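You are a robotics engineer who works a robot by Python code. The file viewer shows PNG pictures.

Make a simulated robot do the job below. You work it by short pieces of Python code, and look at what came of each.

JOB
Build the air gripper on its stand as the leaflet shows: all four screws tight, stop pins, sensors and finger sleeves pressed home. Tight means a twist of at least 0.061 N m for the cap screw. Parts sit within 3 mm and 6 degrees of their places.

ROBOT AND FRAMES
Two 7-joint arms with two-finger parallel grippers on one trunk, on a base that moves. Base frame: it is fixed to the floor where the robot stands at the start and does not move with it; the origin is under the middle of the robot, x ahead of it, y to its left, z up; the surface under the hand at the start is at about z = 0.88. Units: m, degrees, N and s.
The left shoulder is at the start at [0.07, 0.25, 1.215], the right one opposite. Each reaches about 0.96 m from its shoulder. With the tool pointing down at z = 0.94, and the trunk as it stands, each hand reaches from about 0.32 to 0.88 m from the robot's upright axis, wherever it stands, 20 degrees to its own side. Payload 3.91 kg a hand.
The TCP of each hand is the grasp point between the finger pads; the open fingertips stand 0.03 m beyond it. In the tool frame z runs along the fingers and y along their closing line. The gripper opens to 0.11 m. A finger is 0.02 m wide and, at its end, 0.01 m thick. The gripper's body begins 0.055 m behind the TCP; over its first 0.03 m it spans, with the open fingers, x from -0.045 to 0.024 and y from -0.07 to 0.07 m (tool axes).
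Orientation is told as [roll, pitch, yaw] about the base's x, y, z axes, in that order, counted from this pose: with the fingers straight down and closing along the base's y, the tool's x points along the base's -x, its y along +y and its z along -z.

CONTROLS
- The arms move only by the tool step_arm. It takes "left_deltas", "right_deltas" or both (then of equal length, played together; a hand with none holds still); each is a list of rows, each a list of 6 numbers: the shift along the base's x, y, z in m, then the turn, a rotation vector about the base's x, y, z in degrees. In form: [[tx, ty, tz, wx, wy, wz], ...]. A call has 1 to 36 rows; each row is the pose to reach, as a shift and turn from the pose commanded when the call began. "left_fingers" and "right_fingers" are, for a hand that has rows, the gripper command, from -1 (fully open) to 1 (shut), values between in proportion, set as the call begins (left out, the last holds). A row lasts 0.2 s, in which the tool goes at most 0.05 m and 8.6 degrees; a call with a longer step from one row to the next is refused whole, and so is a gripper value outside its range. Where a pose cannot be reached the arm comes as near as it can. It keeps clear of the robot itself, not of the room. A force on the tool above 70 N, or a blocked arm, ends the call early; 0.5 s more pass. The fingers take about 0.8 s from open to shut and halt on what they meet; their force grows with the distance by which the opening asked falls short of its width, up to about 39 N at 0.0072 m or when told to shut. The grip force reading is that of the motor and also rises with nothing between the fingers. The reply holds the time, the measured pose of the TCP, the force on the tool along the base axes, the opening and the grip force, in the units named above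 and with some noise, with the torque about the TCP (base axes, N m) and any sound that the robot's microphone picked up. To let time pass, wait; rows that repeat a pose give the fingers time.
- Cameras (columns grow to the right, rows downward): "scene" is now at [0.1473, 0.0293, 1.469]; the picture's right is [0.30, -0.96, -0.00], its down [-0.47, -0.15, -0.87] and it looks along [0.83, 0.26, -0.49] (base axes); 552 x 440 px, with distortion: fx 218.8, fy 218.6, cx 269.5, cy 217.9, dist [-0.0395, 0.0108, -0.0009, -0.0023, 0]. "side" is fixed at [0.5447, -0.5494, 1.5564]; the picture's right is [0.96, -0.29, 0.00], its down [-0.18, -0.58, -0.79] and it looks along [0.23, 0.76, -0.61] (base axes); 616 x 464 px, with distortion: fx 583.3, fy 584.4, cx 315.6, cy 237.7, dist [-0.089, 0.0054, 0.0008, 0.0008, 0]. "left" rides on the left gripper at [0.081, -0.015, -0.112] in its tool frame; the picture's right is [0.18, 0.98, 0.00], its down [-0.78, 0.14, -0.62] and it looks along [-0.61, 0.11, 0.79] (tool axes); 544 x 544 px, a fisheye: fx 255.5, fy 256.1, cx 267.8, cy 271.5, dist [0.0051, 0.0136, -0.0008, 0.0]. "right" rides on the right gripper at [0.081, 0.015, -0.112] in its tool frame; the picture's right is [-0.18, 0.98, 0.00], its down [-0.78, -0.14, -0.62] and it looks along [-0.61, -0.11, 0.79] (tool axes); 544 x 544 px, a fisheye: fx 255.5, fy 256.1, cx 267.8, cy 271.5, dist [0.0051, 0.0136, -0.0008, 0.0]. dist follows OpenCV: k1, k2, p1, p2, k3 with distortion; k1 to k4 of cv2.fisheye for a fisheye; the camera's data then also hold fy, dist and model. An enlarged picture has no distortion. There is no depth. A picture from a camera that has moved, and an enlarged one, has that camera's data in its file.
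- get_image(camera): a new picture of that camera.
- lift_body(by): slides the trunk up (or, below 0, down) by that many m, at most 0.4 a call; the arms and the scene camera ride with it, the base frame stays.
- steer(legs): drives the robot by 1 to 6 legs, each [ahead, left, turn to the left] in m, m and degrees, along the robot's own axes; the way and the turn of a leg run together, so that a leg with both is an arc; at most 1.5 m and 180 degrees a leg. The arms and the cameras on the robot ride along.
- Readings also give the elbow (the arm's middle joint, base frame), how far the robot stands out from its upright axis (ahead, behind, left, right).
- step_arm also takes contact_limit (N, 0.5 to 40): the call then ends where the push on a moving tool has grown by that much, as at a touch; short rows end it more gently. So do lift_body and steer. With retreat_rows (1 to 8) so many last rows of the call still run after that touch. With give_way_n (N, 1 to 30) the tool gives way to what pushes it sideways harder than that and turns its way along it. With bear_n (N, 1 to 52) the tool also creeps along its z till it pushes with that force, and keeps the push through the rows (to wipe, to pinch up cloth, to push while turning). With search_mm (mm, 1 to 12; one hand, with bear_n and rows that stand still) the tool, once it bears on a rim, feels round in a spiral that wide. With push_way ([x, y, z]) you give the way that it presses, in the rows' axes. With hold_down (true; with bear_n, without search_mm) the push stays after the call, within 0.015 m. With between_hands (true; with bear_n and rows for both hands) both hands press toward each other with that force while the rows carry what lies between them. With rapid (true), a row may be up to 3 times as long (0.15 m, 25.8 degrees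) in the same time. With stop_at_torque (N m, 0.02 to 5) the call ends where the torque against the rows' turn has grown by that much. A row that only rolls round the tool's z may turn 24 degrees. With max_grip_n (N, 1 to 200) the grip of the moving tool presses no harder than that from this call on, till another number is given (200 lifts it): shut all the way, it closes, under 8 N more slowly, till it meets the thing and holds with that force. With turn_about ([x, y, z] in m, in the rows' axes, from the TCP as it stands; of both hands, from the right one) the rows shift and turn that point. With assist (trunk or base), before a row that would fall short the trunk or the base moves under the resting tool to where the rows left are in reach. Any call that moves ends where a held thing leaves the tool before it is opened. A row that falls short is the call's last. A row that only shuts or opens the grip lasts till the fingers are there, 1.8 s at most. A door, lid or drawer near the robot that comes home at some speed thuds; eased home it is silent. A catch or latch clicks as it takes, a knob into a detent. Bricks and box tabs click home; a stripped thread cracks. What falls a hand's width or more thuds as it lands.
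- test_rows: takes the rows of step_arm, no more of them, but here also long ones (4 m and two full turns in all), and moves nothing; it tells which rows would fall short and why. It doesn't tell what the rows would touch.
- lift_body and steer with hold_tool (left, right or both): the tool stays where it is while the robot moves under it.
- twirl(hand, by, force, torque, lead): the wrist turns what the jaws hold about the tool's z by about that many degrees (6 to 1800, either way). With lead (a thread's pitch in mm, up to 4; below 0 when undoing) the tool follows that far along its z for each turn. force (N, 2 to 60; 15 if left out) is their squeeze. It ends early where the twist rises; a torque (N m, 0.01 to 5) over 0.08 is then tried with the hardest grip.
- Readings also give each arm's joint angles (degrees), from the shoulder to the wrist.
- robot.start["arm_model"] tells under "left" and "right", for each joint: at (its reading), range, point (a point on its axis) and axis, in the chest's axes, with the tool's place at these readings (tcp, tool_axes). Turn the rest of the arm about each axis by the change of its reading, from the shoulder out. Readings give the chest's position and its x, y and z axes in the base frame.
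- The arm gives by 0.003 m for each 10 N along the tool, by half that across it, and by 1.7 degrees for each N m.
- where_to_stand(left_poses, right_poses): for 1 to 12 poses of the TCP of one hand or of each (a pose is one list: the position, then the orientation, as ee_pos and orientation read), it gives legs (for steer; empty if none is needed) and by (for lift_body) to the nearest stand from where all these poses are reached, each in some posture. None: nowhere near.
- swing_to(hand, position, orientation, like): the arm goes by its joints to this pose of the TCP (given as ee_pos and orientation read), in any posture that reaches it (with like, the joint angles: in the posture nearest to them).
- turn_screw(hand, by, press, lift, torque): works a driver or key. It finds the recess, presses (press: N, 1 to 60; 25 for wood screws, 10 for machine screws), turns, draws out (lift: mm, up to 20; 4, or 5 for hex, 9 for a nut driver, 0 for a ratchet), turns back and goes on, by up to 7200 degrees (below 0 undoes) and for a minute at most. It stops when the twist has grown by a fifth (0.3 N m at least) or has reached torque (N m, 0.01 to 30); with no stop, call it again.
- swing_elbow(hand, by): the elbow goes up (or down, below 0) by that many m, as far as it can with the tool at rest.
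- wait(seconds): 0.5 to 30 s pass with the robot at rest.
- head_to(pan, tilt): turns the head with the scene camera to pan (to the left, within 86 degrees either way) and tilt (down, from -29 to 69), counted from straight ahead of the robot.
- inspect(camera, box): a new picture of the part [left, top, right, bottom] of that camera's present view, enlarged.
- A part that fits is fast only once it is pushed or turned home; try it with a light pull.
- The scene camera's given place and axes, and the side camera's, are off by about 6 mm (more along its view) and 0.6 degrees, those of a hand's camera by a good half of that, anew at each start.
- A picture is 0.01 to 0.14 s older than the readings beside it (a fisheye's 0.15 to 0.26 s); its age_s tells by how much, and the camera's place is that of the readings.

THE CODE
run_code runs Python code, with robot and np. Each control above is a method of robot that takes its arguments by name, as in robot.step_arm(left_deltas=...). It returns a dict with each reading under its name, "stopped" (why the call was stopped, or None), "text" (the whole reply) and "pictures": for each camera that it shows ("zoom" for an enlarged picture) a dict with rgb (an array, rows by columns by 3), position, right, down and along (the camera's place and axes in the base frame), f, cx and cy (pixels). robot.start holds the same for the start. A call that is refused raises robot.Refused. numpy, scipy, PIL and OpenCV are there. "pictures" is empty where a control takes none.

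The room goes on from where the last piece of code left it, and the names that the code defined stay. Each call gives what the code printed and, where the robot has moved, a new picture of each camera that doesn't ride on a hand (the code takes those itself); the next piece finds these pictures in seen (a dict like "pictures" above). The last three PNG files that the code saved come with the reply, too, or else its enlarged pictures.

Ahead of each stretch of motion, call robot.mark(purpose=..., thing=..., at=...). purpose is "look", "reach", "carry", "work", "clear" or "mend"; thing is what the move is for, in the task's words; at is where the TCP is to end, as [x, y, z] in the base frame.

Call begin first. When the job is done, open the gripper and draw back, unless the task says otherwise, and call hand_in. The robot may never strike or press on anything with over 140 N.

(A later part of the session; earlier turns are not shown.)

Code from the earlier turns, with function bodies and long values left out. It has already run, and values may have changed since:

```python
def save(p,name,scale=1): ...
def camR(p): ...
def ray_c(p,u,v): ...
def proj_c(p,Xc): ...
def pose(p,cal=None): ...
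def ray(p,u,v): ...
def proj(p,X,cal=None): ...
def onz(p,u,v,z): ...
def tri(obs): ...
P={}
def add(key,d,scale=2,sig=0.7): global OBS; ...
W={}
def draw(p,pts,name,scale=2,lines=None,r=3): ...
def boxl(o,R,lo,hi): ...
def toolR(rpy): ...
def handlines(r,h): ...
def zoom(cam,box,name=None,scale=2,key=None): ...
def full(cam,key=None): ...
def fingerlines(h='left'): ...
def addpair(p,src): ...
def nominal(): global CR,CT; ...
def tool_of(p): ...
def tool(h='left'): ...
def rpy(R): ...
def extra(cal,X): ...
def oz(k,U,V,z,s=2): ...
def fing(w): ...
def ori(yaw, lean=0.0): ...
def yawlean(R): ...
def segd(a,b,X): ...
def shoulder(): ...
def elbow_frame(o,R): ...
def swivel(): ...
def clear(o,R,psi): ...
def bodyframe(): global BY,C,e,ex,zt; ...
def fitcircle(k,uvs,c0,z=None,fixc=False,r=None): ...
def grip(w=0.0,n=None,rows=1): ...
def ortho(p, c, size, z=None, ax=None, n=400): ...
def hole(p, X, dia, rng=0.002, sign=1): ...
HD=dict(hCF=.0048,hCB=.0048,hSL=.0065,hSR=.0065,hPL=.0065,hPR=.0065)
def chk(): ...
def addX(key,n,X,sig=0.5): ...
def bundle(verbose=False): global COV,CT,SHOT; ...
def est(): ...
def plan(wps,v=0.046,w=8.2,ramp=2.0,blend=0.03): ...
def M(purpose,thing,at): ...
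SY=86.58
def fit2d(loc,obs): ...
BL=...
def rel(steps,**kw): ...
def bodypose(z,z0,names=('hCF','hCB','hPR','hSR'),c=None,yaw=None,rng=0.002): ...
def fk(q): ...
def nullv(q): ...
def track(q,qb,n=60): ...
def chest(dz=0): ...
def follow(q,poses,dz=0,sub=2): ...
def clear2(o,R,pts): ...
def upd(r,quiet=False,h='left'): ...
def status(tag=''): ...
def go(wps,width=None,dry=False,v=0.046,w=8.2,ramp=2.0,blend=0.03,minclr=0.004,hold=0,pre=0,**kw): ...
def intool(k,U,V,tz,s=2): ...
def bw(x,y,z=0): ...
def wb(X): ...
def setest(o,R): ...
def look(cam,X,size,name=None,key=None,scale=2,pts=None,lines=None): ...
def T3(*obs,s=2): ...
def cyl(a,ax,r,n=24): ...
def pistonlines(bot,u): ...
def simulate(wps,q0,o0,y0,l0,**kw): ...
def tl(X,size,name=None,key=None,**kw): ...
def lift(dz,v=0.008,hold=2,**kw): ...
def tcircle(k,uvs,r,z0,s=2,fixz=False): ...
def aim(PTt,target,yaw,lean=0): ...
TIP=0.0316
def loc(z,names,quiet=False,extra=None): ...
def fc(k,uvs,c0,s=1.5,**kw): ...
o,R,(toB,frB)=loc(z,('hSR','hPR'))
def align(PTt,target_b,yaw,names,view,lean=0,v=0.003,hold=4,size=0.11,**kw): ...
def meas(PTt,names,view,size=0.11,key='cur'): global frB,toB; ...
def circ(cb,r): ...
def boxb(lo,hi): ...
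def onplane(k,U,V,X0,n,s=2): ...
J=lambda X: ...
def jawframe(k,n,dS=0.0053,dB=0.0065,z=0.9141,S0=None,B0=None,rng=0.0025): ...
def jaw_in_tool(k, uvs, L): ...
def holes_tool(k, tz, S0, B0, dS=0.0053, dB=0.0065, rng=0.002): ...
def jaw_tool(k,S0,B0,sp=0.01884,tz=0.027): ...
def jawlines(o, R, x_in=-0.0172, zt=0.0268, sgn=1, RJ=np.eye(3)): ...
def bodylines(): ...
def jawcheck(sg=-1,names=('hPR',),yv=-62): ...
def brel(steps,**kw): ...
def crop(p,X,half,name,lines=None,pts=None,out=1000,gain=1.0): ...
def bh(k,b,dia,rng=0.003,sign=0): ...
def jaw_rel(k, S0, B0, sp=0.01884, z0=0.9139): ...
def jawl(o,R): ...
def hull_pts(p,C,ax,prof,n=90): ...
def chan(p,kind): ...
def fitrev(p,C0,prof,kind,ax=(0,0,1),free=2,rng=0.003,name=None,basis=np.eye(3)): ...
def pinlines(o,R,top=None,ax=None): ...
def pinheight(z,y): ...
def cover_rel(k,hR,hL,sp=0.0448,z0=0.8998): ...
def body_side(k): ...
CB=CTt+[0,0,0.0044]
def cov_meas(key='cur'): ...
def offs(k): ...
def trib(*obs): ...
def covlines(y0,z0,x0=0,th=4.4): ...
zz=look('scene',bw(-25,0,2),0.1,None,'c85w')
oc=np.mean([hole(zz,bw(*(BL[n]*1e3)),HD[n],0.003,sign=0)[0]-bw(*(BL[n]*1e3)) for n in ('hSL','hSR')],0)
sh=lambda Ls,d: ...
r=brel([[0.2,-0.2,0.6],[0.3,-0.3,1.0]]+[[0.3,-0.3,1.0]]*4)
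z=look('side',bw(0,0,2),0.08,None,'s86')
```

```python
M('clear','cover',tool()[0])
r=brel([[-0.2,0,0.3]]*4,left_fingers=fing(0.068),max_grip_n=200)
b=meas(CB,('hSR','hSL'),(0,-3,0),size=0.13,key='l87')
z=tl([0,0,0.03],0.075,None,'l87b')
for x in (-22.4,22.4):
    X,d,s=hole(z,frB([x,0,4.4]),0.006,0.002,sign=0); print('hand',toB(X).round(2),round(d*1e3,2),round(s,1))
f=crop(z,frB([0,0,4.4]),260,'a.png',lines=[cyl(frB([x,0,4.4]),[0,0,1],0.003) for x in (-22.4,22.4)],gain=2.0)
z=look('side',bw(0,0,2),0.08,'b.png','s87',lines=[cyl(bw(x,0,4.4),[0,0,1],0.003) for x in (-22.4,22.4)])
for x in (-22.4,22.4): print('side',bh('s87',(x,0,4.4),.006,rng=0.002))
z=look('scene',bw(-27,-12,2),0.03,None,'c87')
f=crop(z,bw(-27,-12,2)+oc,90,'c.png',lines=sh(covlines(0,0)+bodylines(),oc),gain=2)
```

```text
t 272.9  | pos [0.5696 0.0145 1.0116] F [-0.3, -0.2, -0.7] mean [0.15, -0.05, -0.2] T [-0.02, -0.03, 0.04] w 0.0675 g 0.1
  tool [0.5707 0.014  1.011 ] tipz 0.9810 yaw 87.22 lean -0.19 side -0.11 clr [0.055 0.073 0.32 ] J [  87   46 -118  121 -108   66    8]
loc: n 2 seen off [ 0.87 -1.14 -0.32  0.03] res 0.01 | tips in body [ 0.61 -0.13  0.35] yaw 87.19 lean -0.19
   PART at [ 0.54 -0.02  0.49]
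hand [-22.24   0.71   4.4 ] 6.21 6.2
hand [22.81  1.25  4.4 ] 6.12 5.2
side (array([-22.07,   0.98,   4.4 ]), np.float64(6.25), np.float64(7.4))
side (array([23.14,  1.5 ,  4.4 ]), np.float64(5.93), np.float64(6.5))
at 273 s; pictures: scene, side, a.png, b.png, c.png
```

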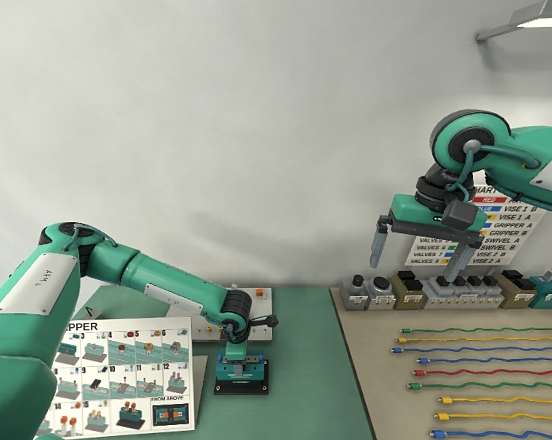

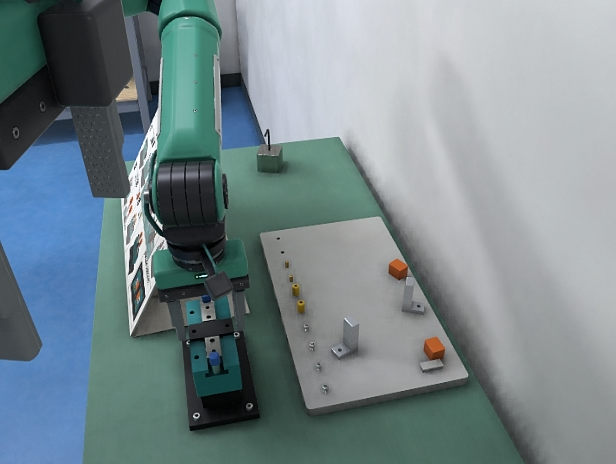

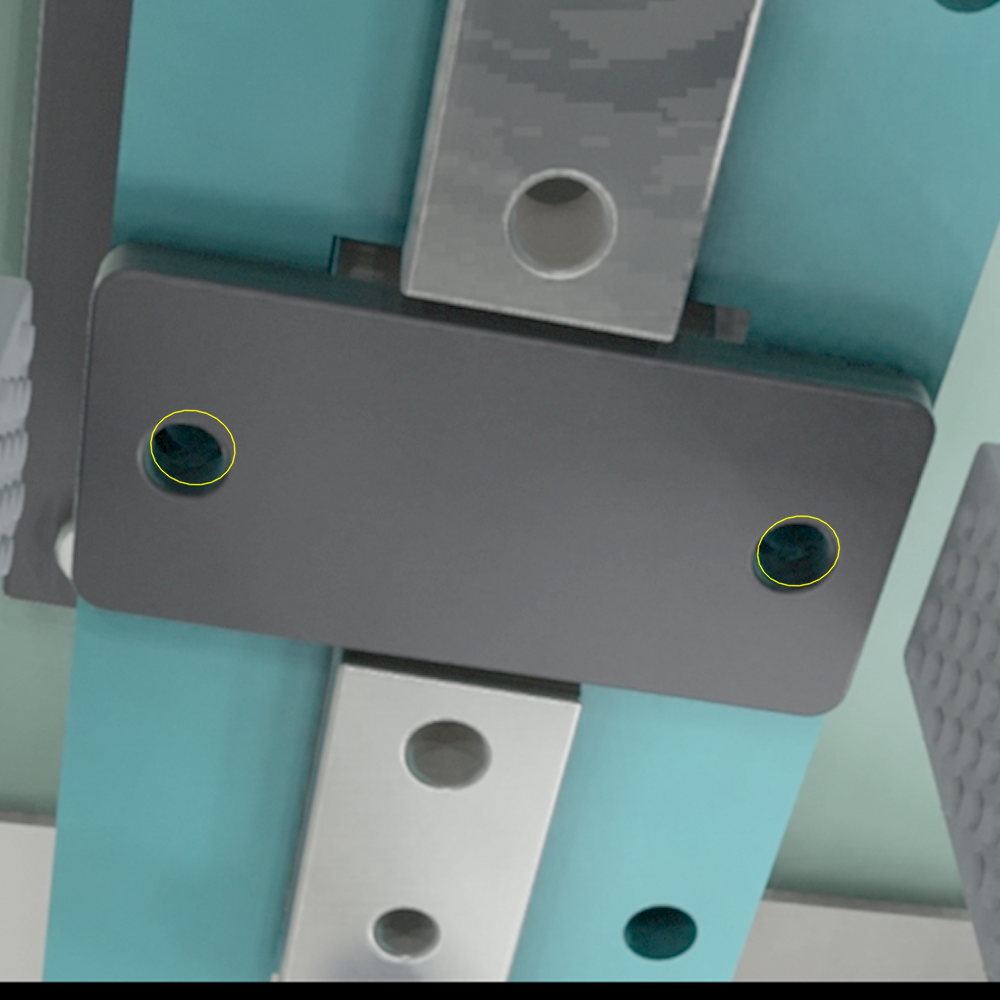

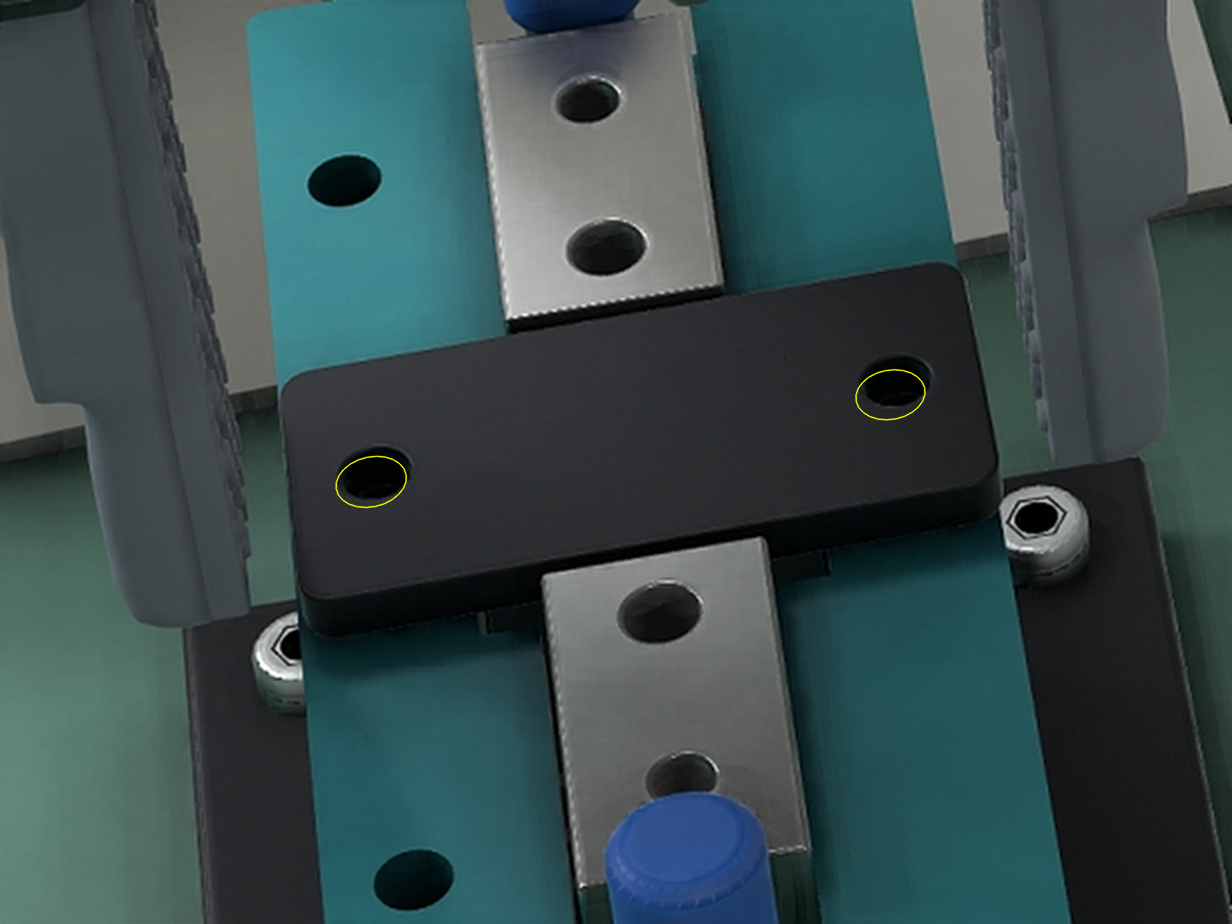

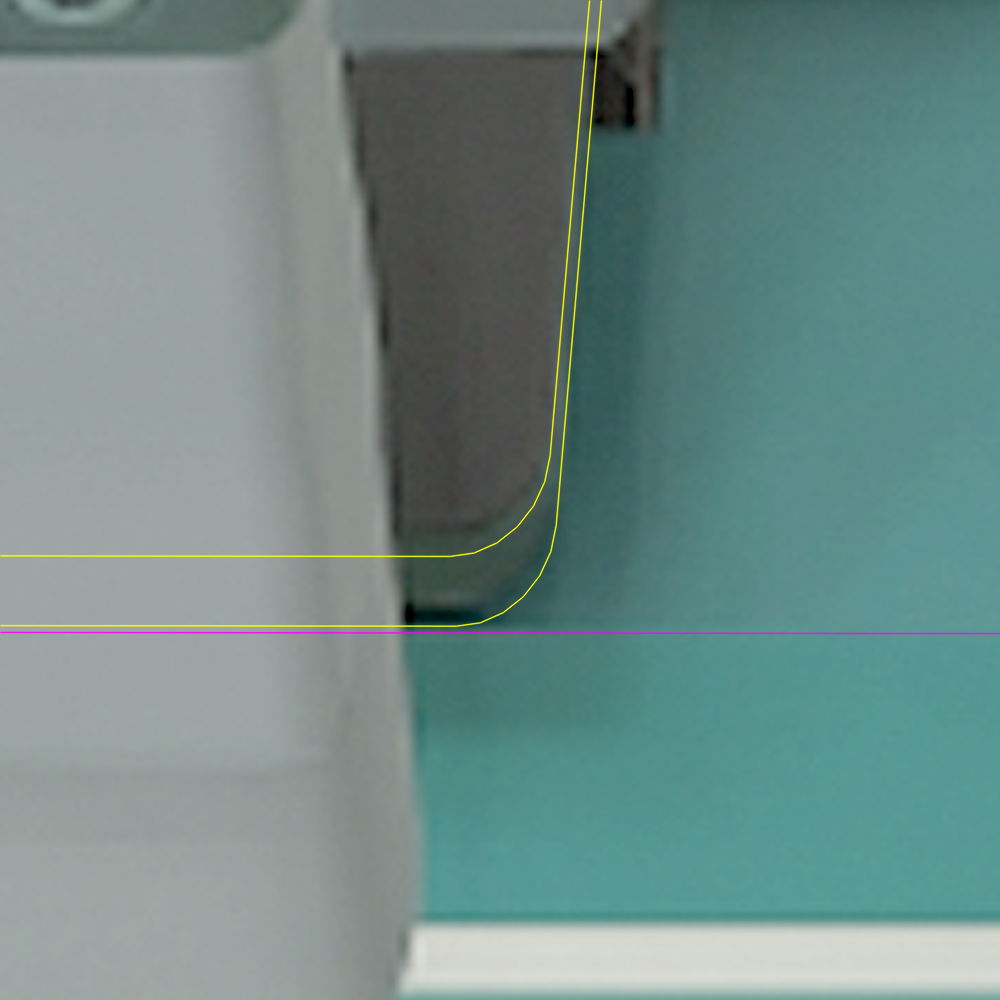

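```python
z=look('side',(W['s3']+W['s4'])/2-[0,0,0.004],0.05,'a.png','s88',pts={n:W[n] for n in ('s3','s4')})
z=look('right',(W['s3']+W['s2'])/2-[0,0,0.004],0.07,'b.png','r88',pts={n:W[n] for n in ('s2','s3','s4')})
z=look('scene',(W['s1']+W['s2'])/2-[0,0,0.004],0.06,'c.png','c88',pts={n:W[n] for n in ('s1','s2')})
```

```text
at 273 s; pictures: a.png, b.png, c.png
```

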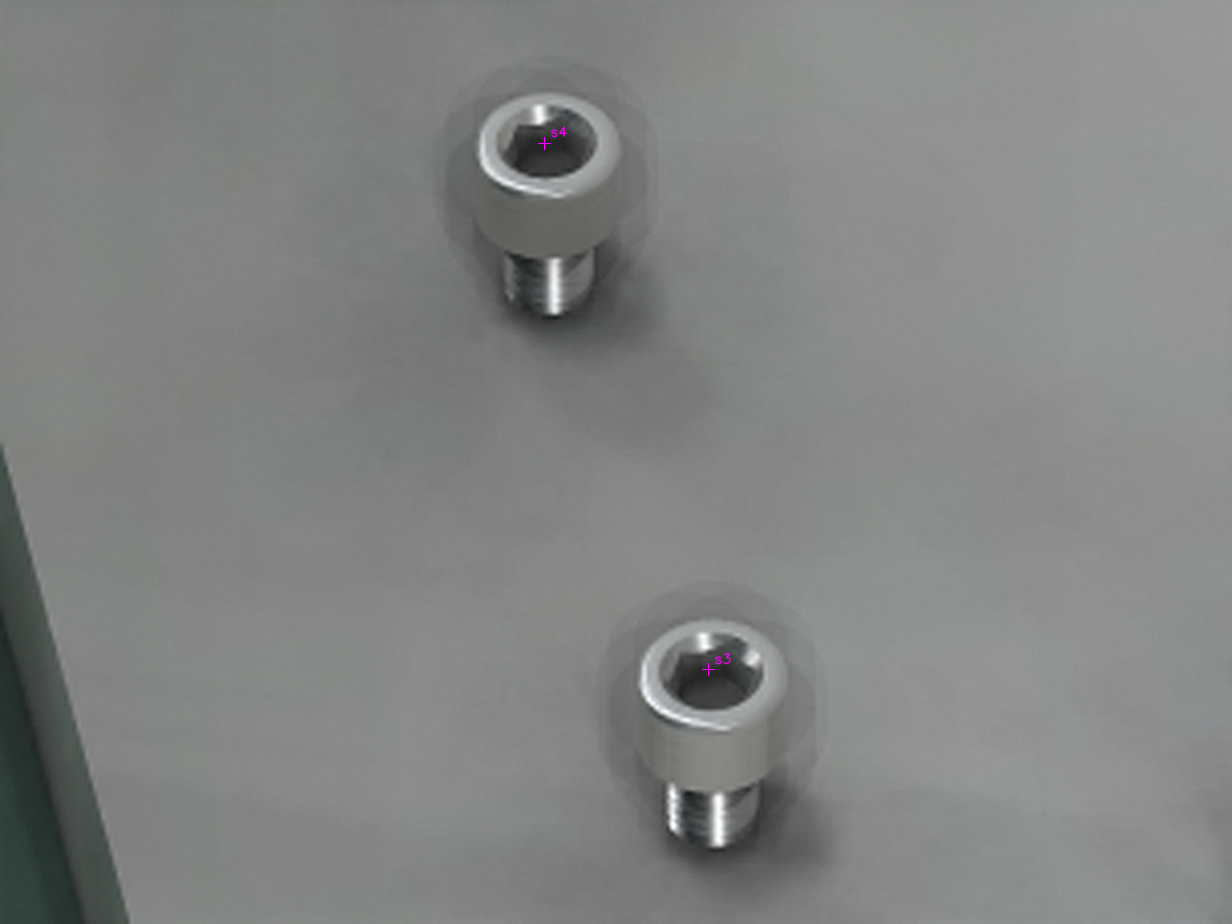

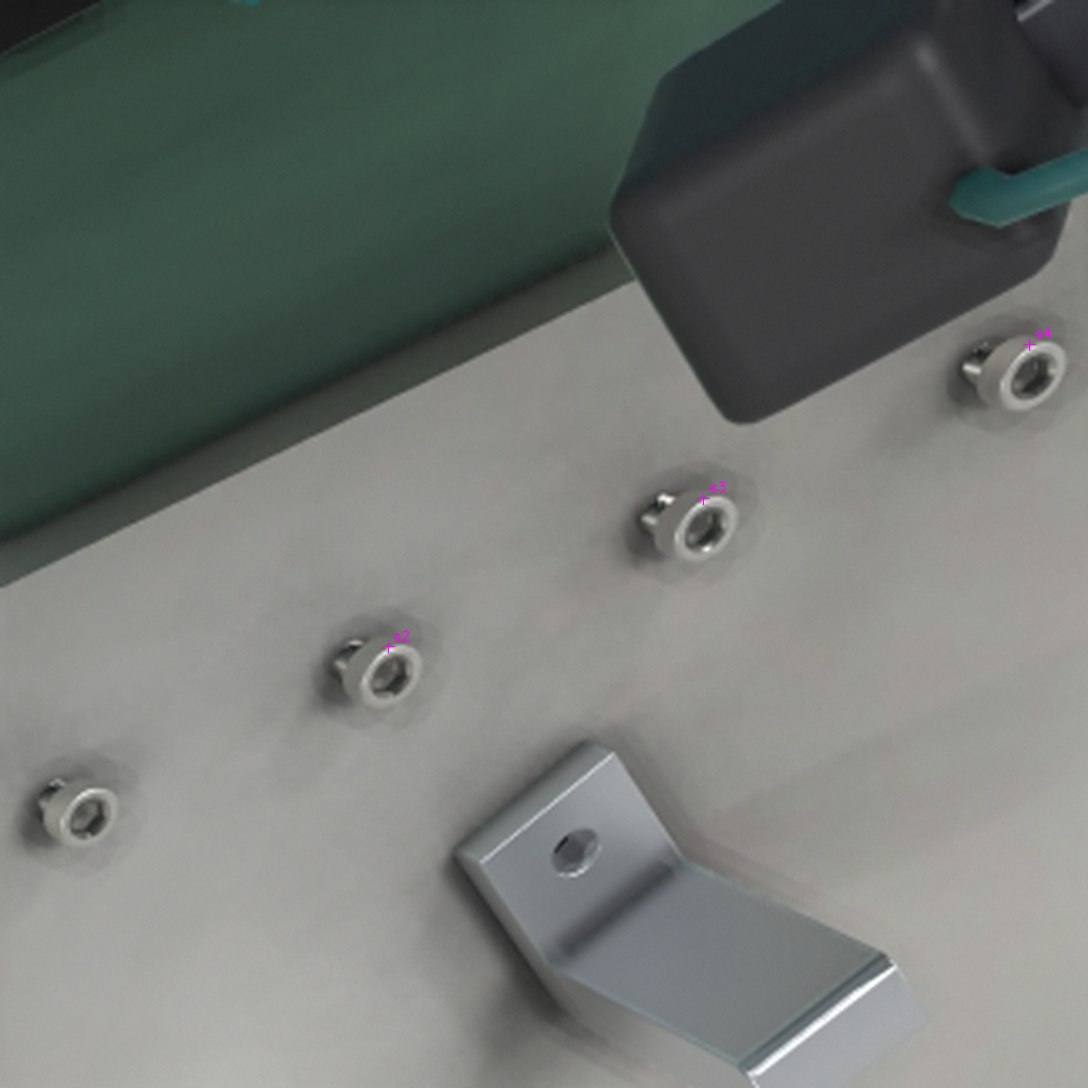

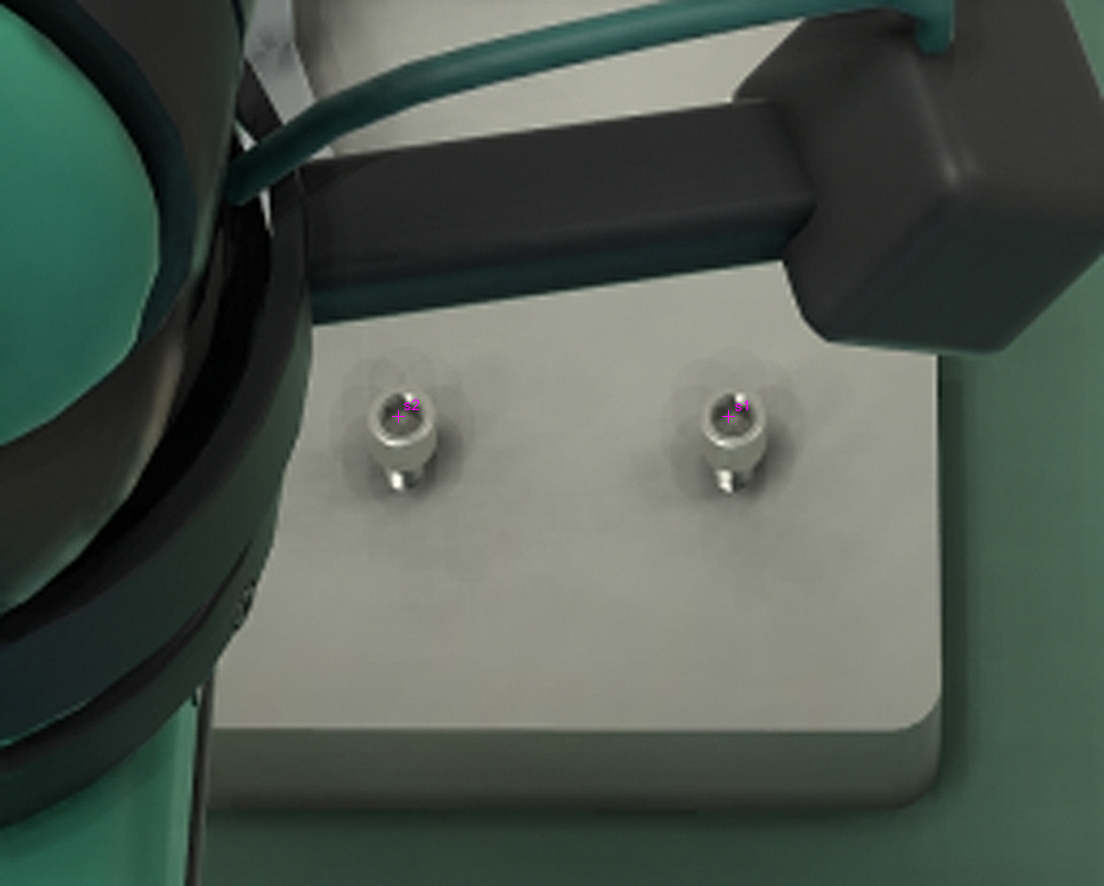

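```python
k='s88'
for nm,top,l,r_,bl,br,bf,hb in [('s4',(549,141),(477,150),(621,150),(504,285),(594,285),(549,318),(549,257)),('s3',(713,671),(639,680),(788,680),(666,815),(759,815),(712,849),(712,791))]:
    dS=np.linalg.norm(oz(k,*bl,0.8955)-oz(k,*br,0.8955)); F=oz(k,*bf,0.8955); c,d=ray(P[k],bf[0]/2,bf[1]/2); h=d[:2]/np.linalg.norm(d[:2]); C=F[:2]+h*dS/2
    n=np.r_[h,0]; T=onplane(k,*top,np.r_[C,0],n); dH=np.linalg.norm(onplane(k,*l,np.r_[C,0],n)-onplane(k,*r_,np.r_[C,0],n)); HBz=onplane(k,*hb,np.r_[C-h*dH/2,0],n)
    print(nm,'centre',C,'shank %.2f'%(dS*1e3),'top',T,'head %.2f'%(dH*1e3),'head bottom %.4f'%HBz[2]); W[nm]=T
o,R=tool()
M('clear','cover',o+[0,0,0.03])
g=W['s4']+[0,0,-0.006+TIP]
go([(o+[0,0,0.014],SY,0)],v=0.012,ramp=0.5,dry=True)
wps=[(o+[0,0,0.03],SY,0),(np.array([0.68,0.045,1.035]),SY,0),(g+[0,0,0.045],SY,0),(g+[0,0,0.015],SY,0),(g,SY,0)]
rows,poses,q=plan(wps,0.046,8.2,3,[0.012,0.04,0.02,0.005]); print(np.array(rows)[:,:3].round(3))
```

```text
s4 centre [0.7157 0.0571] shank 4.99 top [0.7158 0.057  0.9069] head 7.93 head bottom 0.9019
s3 centre [0.7134 0.0174] shank 4.98 top [0.7135 0.0174 0.9067] head 7.93 head bottom 0.9017
rows 2 min clr arm/hand/wall [0.06  0.072 0.321] reach 0.411 joint margin [ 81.  69.  30.  22.  57.  48. 165.]
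every row is in reach
[[ 0.    -0.     0.007]
 [ 0.004 -0.     0.027]
 [ 0.036  0.009  0.028]
 [ 0.075  0.02   0.025]
 [ 0.112  0.031  0.012]
 [ 0.137  0.039 -0.019]
 [ 0.146  0.042 -0.052]
 [ 0.146  0.042 -0.072]
 [ 0.146  0.042 -0.079]]
at 273 s; pictures: scene, side
```

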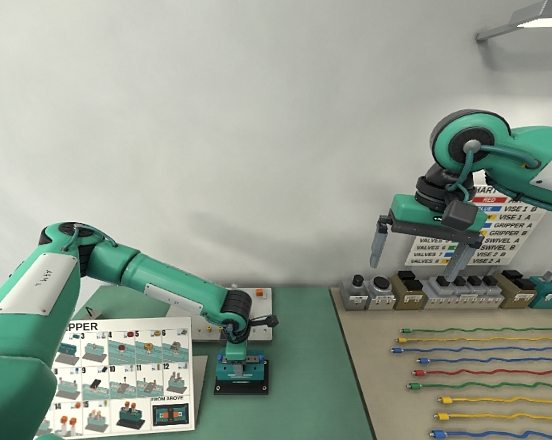

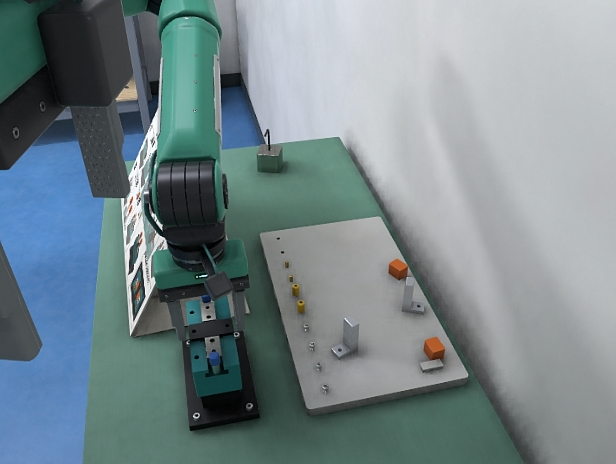

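```python
M('reach','cap screw',g)
hv=g+[0,0,0.016]
wps=[(o+[0,0,0.03],SY,0),(np.array([0.68,0.045,1.035]),SY,0),(hv+[0,0,0.03],SY,0),(hv,SY,0)]
go(wps,blend=[0.012,0.04,0.02],ramp=3,hold=5)
def screw_see(X,name='a.png',key='cur',size=0.04):
    z=look('left',X,size,None,key); C,d,s=hole(z,X,0.0054,0.003,sign=1); o,R=tool()
    crop(z,C,110,name,lines=[cyl(C,[0,0,1],0.0027),cyl(C-[0,0,0.0005],[0,0,1],0.004),cyl(C-[0,0,0.005],[0,0,1],0.004),cyl(C-[0,0,0.0113],[0,0,1],0.0025)],gain=1.3)
    print('screw',C,'d %.2f s %.1f'%(d*1e3,s),'top - tips',((C-o-TIP*R[:,2])*1e3).round(2)); return C
C=screw_see(W['s4'])
z=look('side',bw(0,0,2),0.1,'b.png','s89',lines=[cyl(bw(x,0,5),[0,0,1],0.003) for x in (-22.4,22.4)])
for x in (-22.4,22.4): print('side',bh('s89',(x,0,5),.006,rng=0.002))
z=look('scene',bw(0,0,2),0.1,'c.png','c89',lines=[cyl(bw(x,0,5),[0,0,1],0.003) for x in (-22.4,22.4)])
for x in (-22.4,22.4): print('scene',bh('c89',(x,0,5),.006,rng=0.002))
print(bh('c89',(-22.4,41.9,0),.0065),bh('c89',(-22.4,-41.9,0),.0065))
```

```text
t 275.8  | pos [0.7165 0.0575 0.9499] F [-0.1, -0.2, -0.4] mean [0.18, 0.0, -0.29] T [0.01, 0.03, -0.02] w 0.0675 g 0.0
  tool [0.7148 0.0562 0.9497] tipz 0.9197 yaw 86.69 lean -0.40 side -0.04 clr [0.048 0.084 0.179] J [  83   46 -117   96  -99   58  -20]
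   miss mm [-1.05 -0.88  1.2 ]
screw [0.7157 0.0567 0.9069] d 5.51 s 11.3 top - tips [  0.86   0.75 -11.2 ]
side (array([-22.06,   0.39,   5.  ]), np.float64(6.2), np.float64(8.4))
side (array([23.03,  0.95,  5.  ]), np.float64(6.05), np.float64(7.4))
scene (array([-21.28,  -0.64,   5.  ]), np.float64(6.0), np.float64(5.6))
scene (array([23.77, -0.18,  5.  ]), np.float64(5.96), np.float64(5.4))
(array([-21.74,  41.09,   0.  ]), np.float64(6.52), np.float64(9.8)) (array([-21.66, -43.01,   0.  ]), np.float64(6.53), np.float64(9.5))
at 276 s; pictures: scene, side, a.png, b.png, c.png
```

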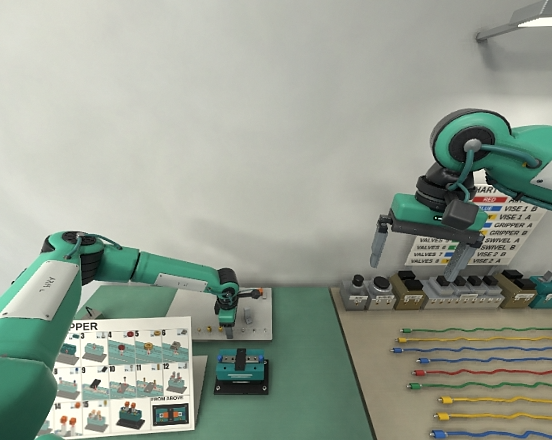

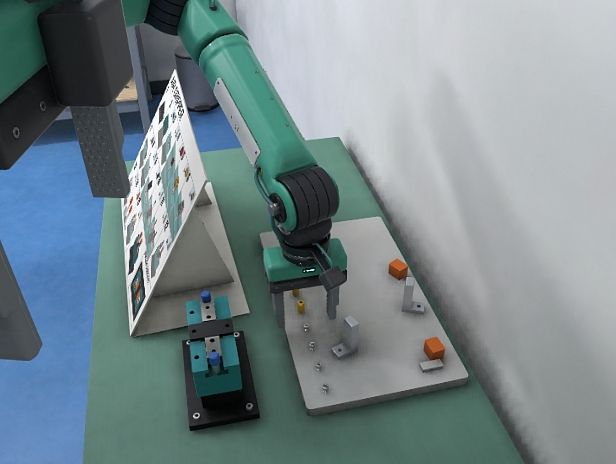

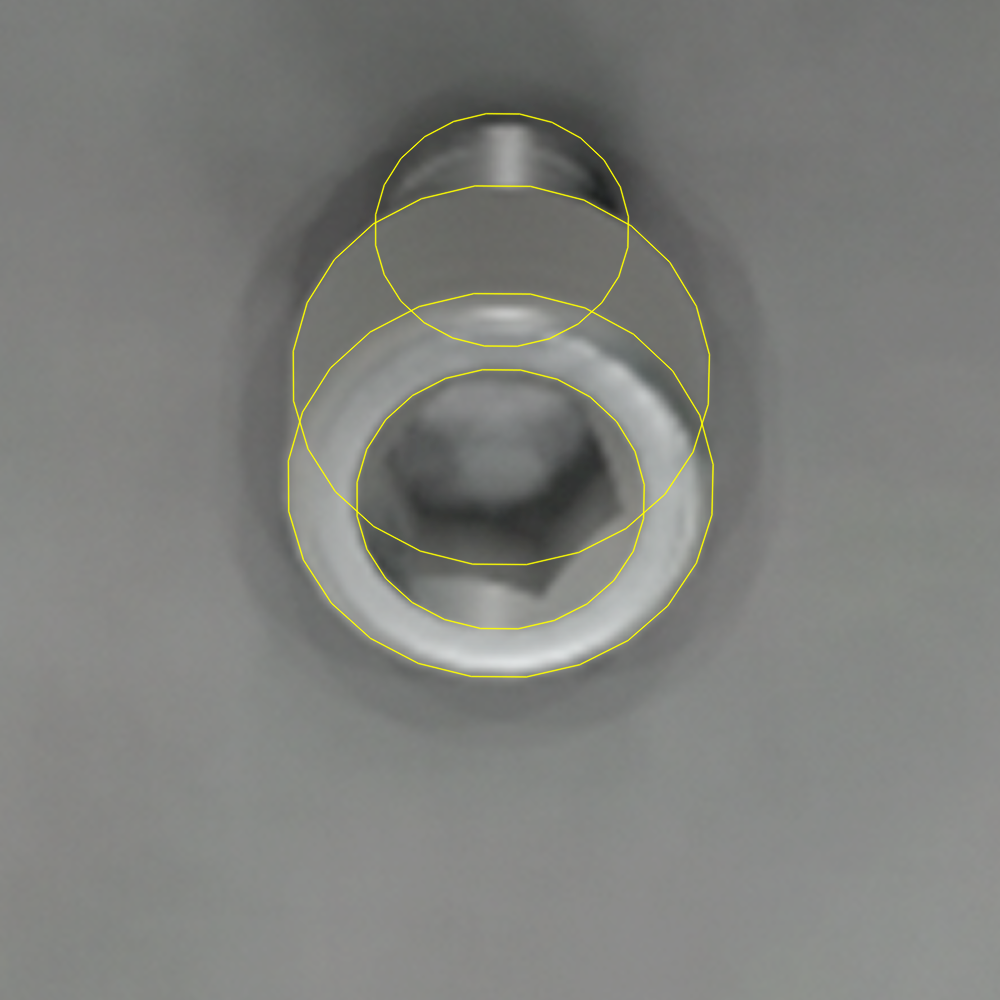

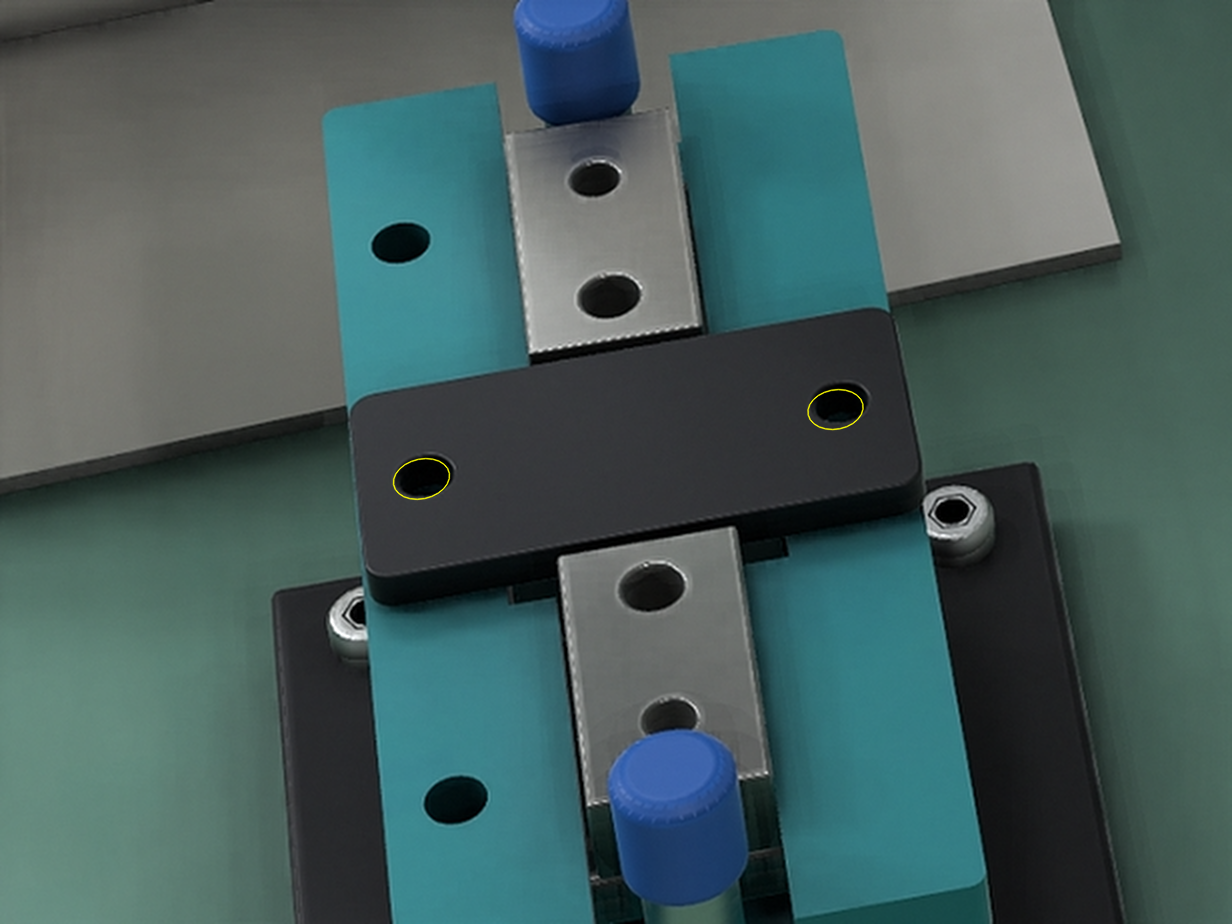

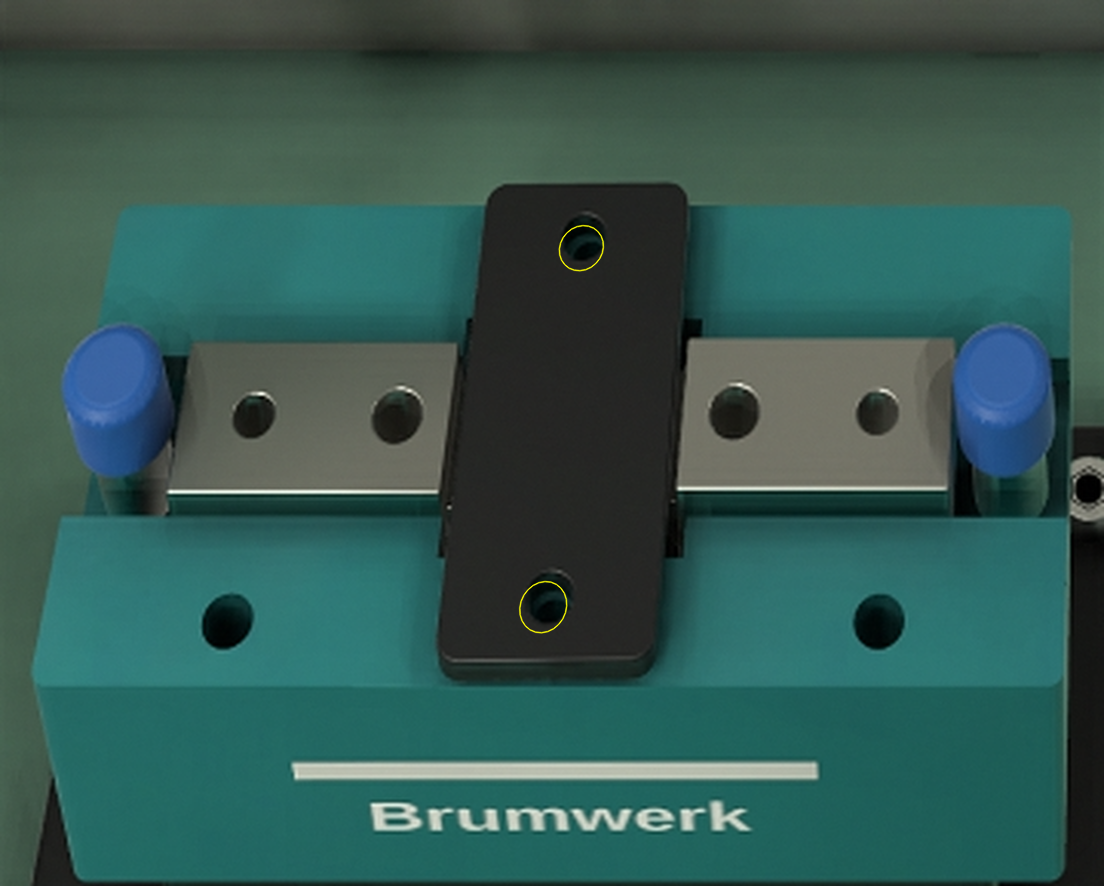

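```python
g=C+[0,0,-0.006+TIP]
M('reach','cap screw',g)
go([(g,SY,0)],v=0.007,hold=4,width=0.016)
C=screw_see(C,'a.png')
```

```text
t 277.7  | pos [0.7153 0.0573 0.9322] F [0.3, -0.5, -0.6] mean [-0.29, 0.04, 0.37] T [-0.02, 0.04, -0.02] w 0.016 g 0.0
  tool [0.7157 0.0567 0.9322] tipz 0.9022 yaw 86.66 lean 0.24 side 0.17 clr [0.042 0.086 0.178] J [  82   45 -118   94 -100   57  -20]
   miss mm [ 0.02  0.04 -0.25]
screw [0.7152 0.0571 0.9069] d 5.46 s 11.4 top - tips [-0.45  0.22  6.25]
at 278 s; pictures: scene, side, a.png
```

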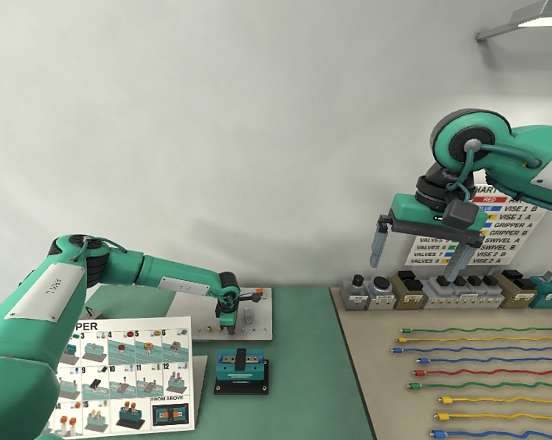

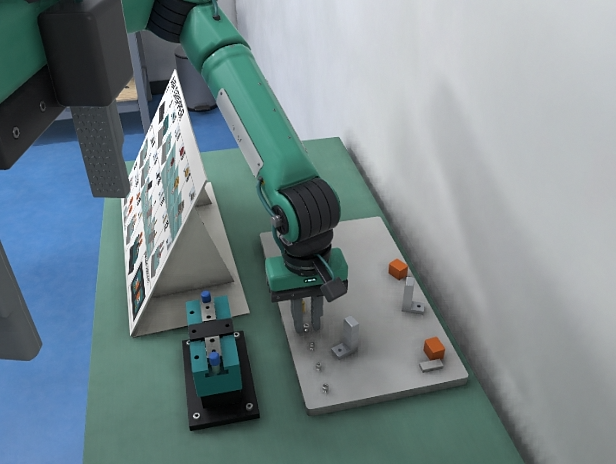

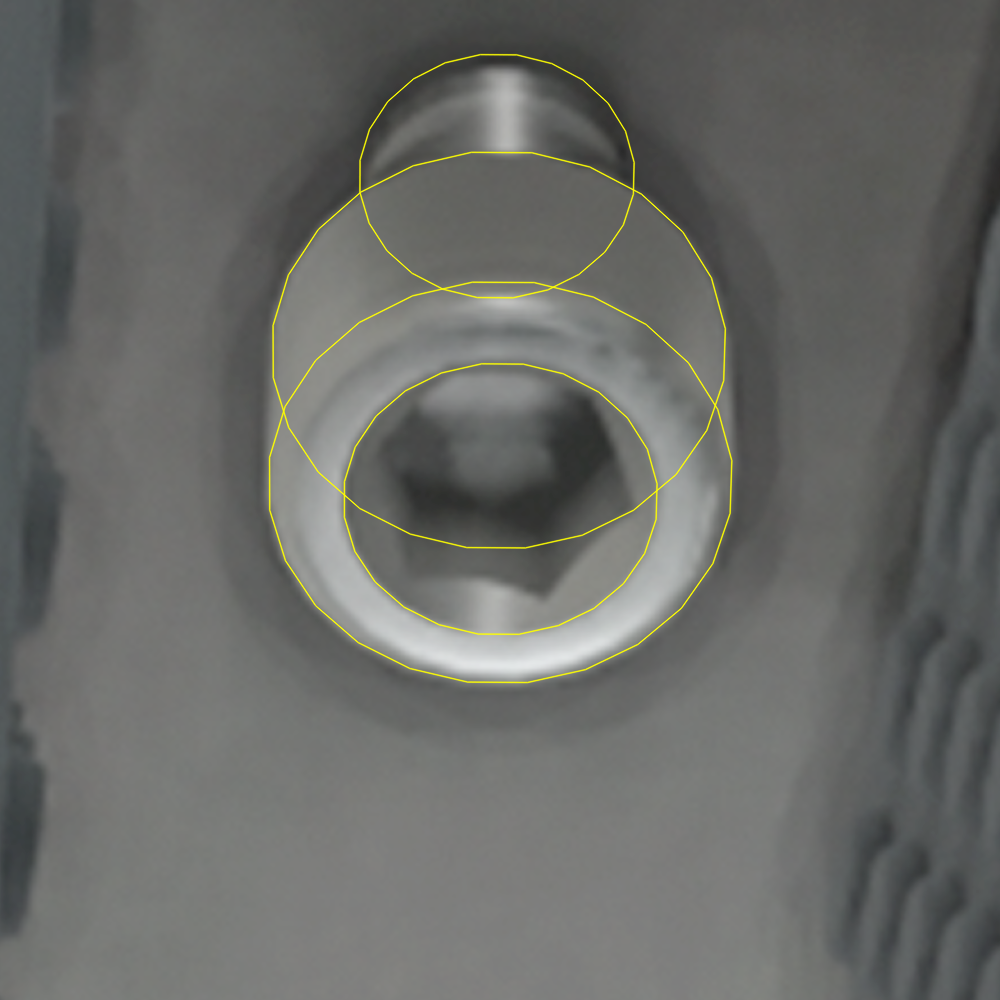

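```python
rel([[-0.0003,0,0]]*3,left_fingers=1,max_grip_n=15)
o,R=tool()
M('carry','cap screw',o+[0,0,0.022])
lift(0.022,v=0.006,hold=3,contact_limit=8)
o,R=tool()
z=tl([0,0,0.035],0.04,None,'l90'); f=crop(z,o+R@np.array([0,0,0.032]),170,'a.png',gain=1.3)
z=look('side',o+R@np.array([0,0,0.038]),0.045,'b.png','s90')
```

```text
t 278.9  | pos [0.7149 0.0574 0.9323] F [-0.3, -0.2, -0.1] mean [-0.19, -0.38, 0.35] T [0.0, -0.03, 0.0] w 0.007 g 27.9
  tool [0.7151 0.058  0.9326] tipz 0.9026 yaw 86.71 lean 0.21 side 0.20 clr [0.042 0.085 0.178] J [  82   45 -118   94 -100   57  -20]
t 280.9  | pos [0.7152 0.0579 0.9547] F [-0.9, 0.2, -0.6] mean [-0.3, 0.27, 0.33] T [-0.04, 0.01, -0.03] w 0.007 g 27.8
  tool [0.7176 0.0564 0.955 ] tipz 0.9250 yaw 86.70 lean 0.15 side -0.13 clr [0.052 0.087 0.176] J [  83   46 -117   96  -99   59  -20]
   miss mm [ 2.55 -1.54  0.44]
at 281 s; pictures: scene, side, a.png, b.png
```

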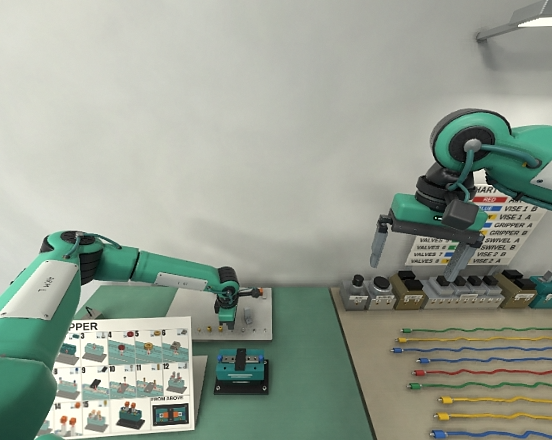

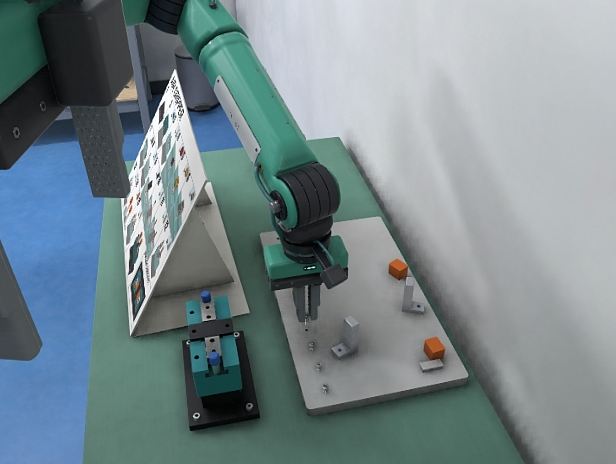

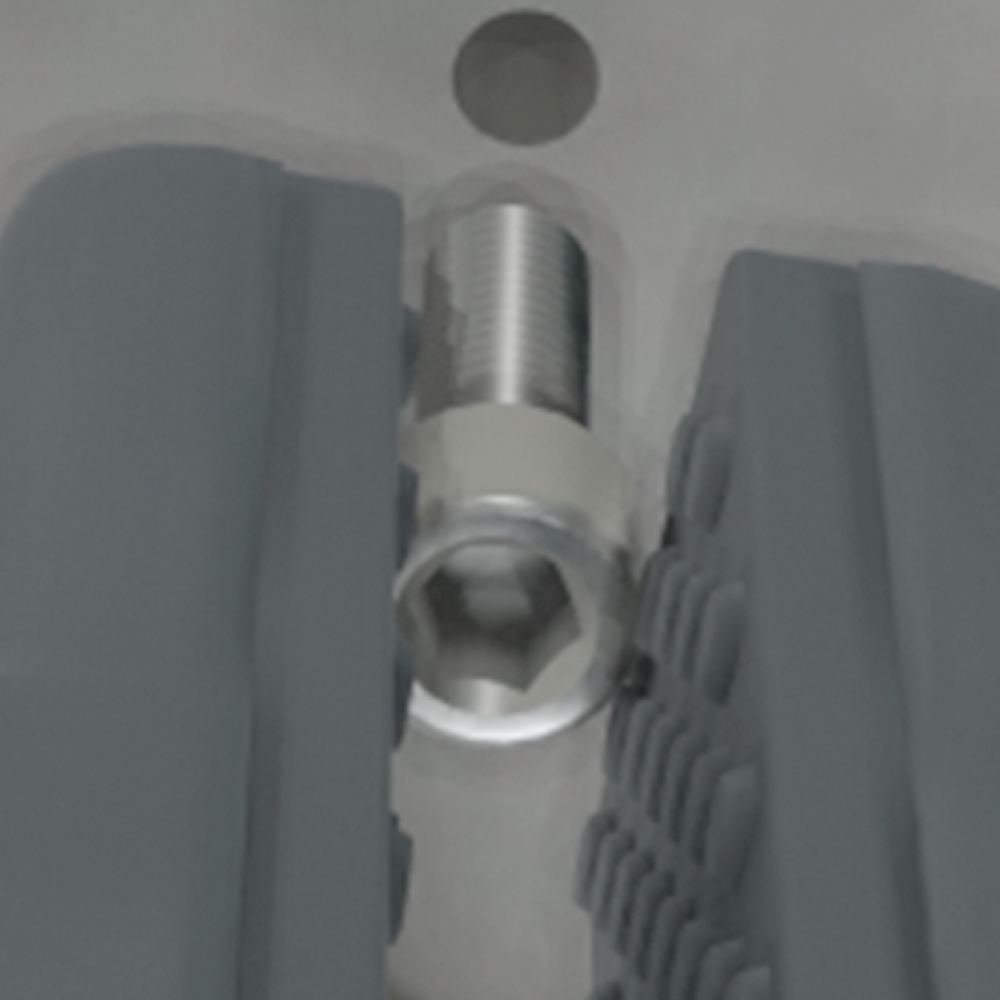

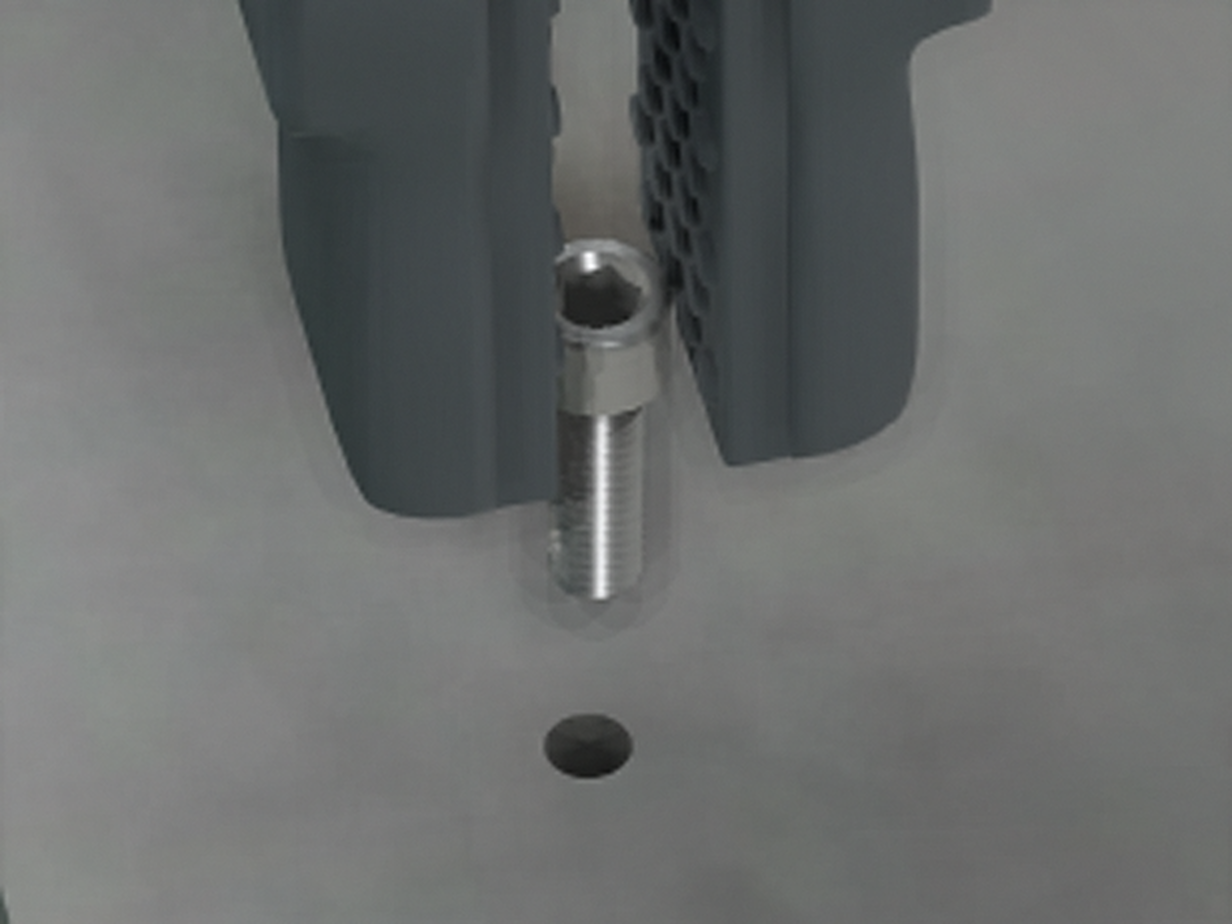

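```python
def toolray(k,u,v):
    o,R=tool_of(P[k]); c,d=ray(P[k],u,v); return R.T@(c-o),R.T@d
def at_tz(k,uv,tz):
    c,d=toolray(k,*uv); return c+d*(tz-c[2])/d[2]
o,R=tool()
T=at_tz('l90',f(502,628),TIP-0.006); print('top',T*1e3)
Tw=o+R@T; c,d=ray(P['s90'],302,145); h=np.r_[d[:2]/np.linalg.norm(d[:2]),0]
A=onplane('s90',604,289,Tw,h); B=onplane('s90',599,600,Tw-h*0.0022,h); Hb=onplane('s90',603,415,Tw-h*0.004,h); print('len',(A[2]-B[2])*1e3,'head',(A[2]-Hb[2])*1e3, 'lateral',((B+h*0.0022-A)*1e3).round(2))
for L in (19,20,21):
    E=at_tz('l90',f(512,204),T[2]+L*1e-3); u=np.array([0.081,-0.015])-E[:2]; u/=np.linalg.norm(u); print(L,(E[:2]-u*0.0023)*1e3)
E=at_tz('l90',f(506,402),T[2]+0.005); u=np.array([0.081,-0.015])-E[:2]; u/=np.linalg.norm(u); print('head bottom',(E[:2]-u*0.004)*1e3)
```

```text
top [-0.238   0.0881 25.6   ]
len 20.390422163310994 head 5.0498533264043965 lateral [ -0.42   0.12 -20.39]
19 [0.322  0.3216]
20 [-0.1699  0.4165]
21 [-0.6619  0.5114]
head bottom [-0.2029  0.2074]
at 281 s; pictures: none, as the robot has not moved
```

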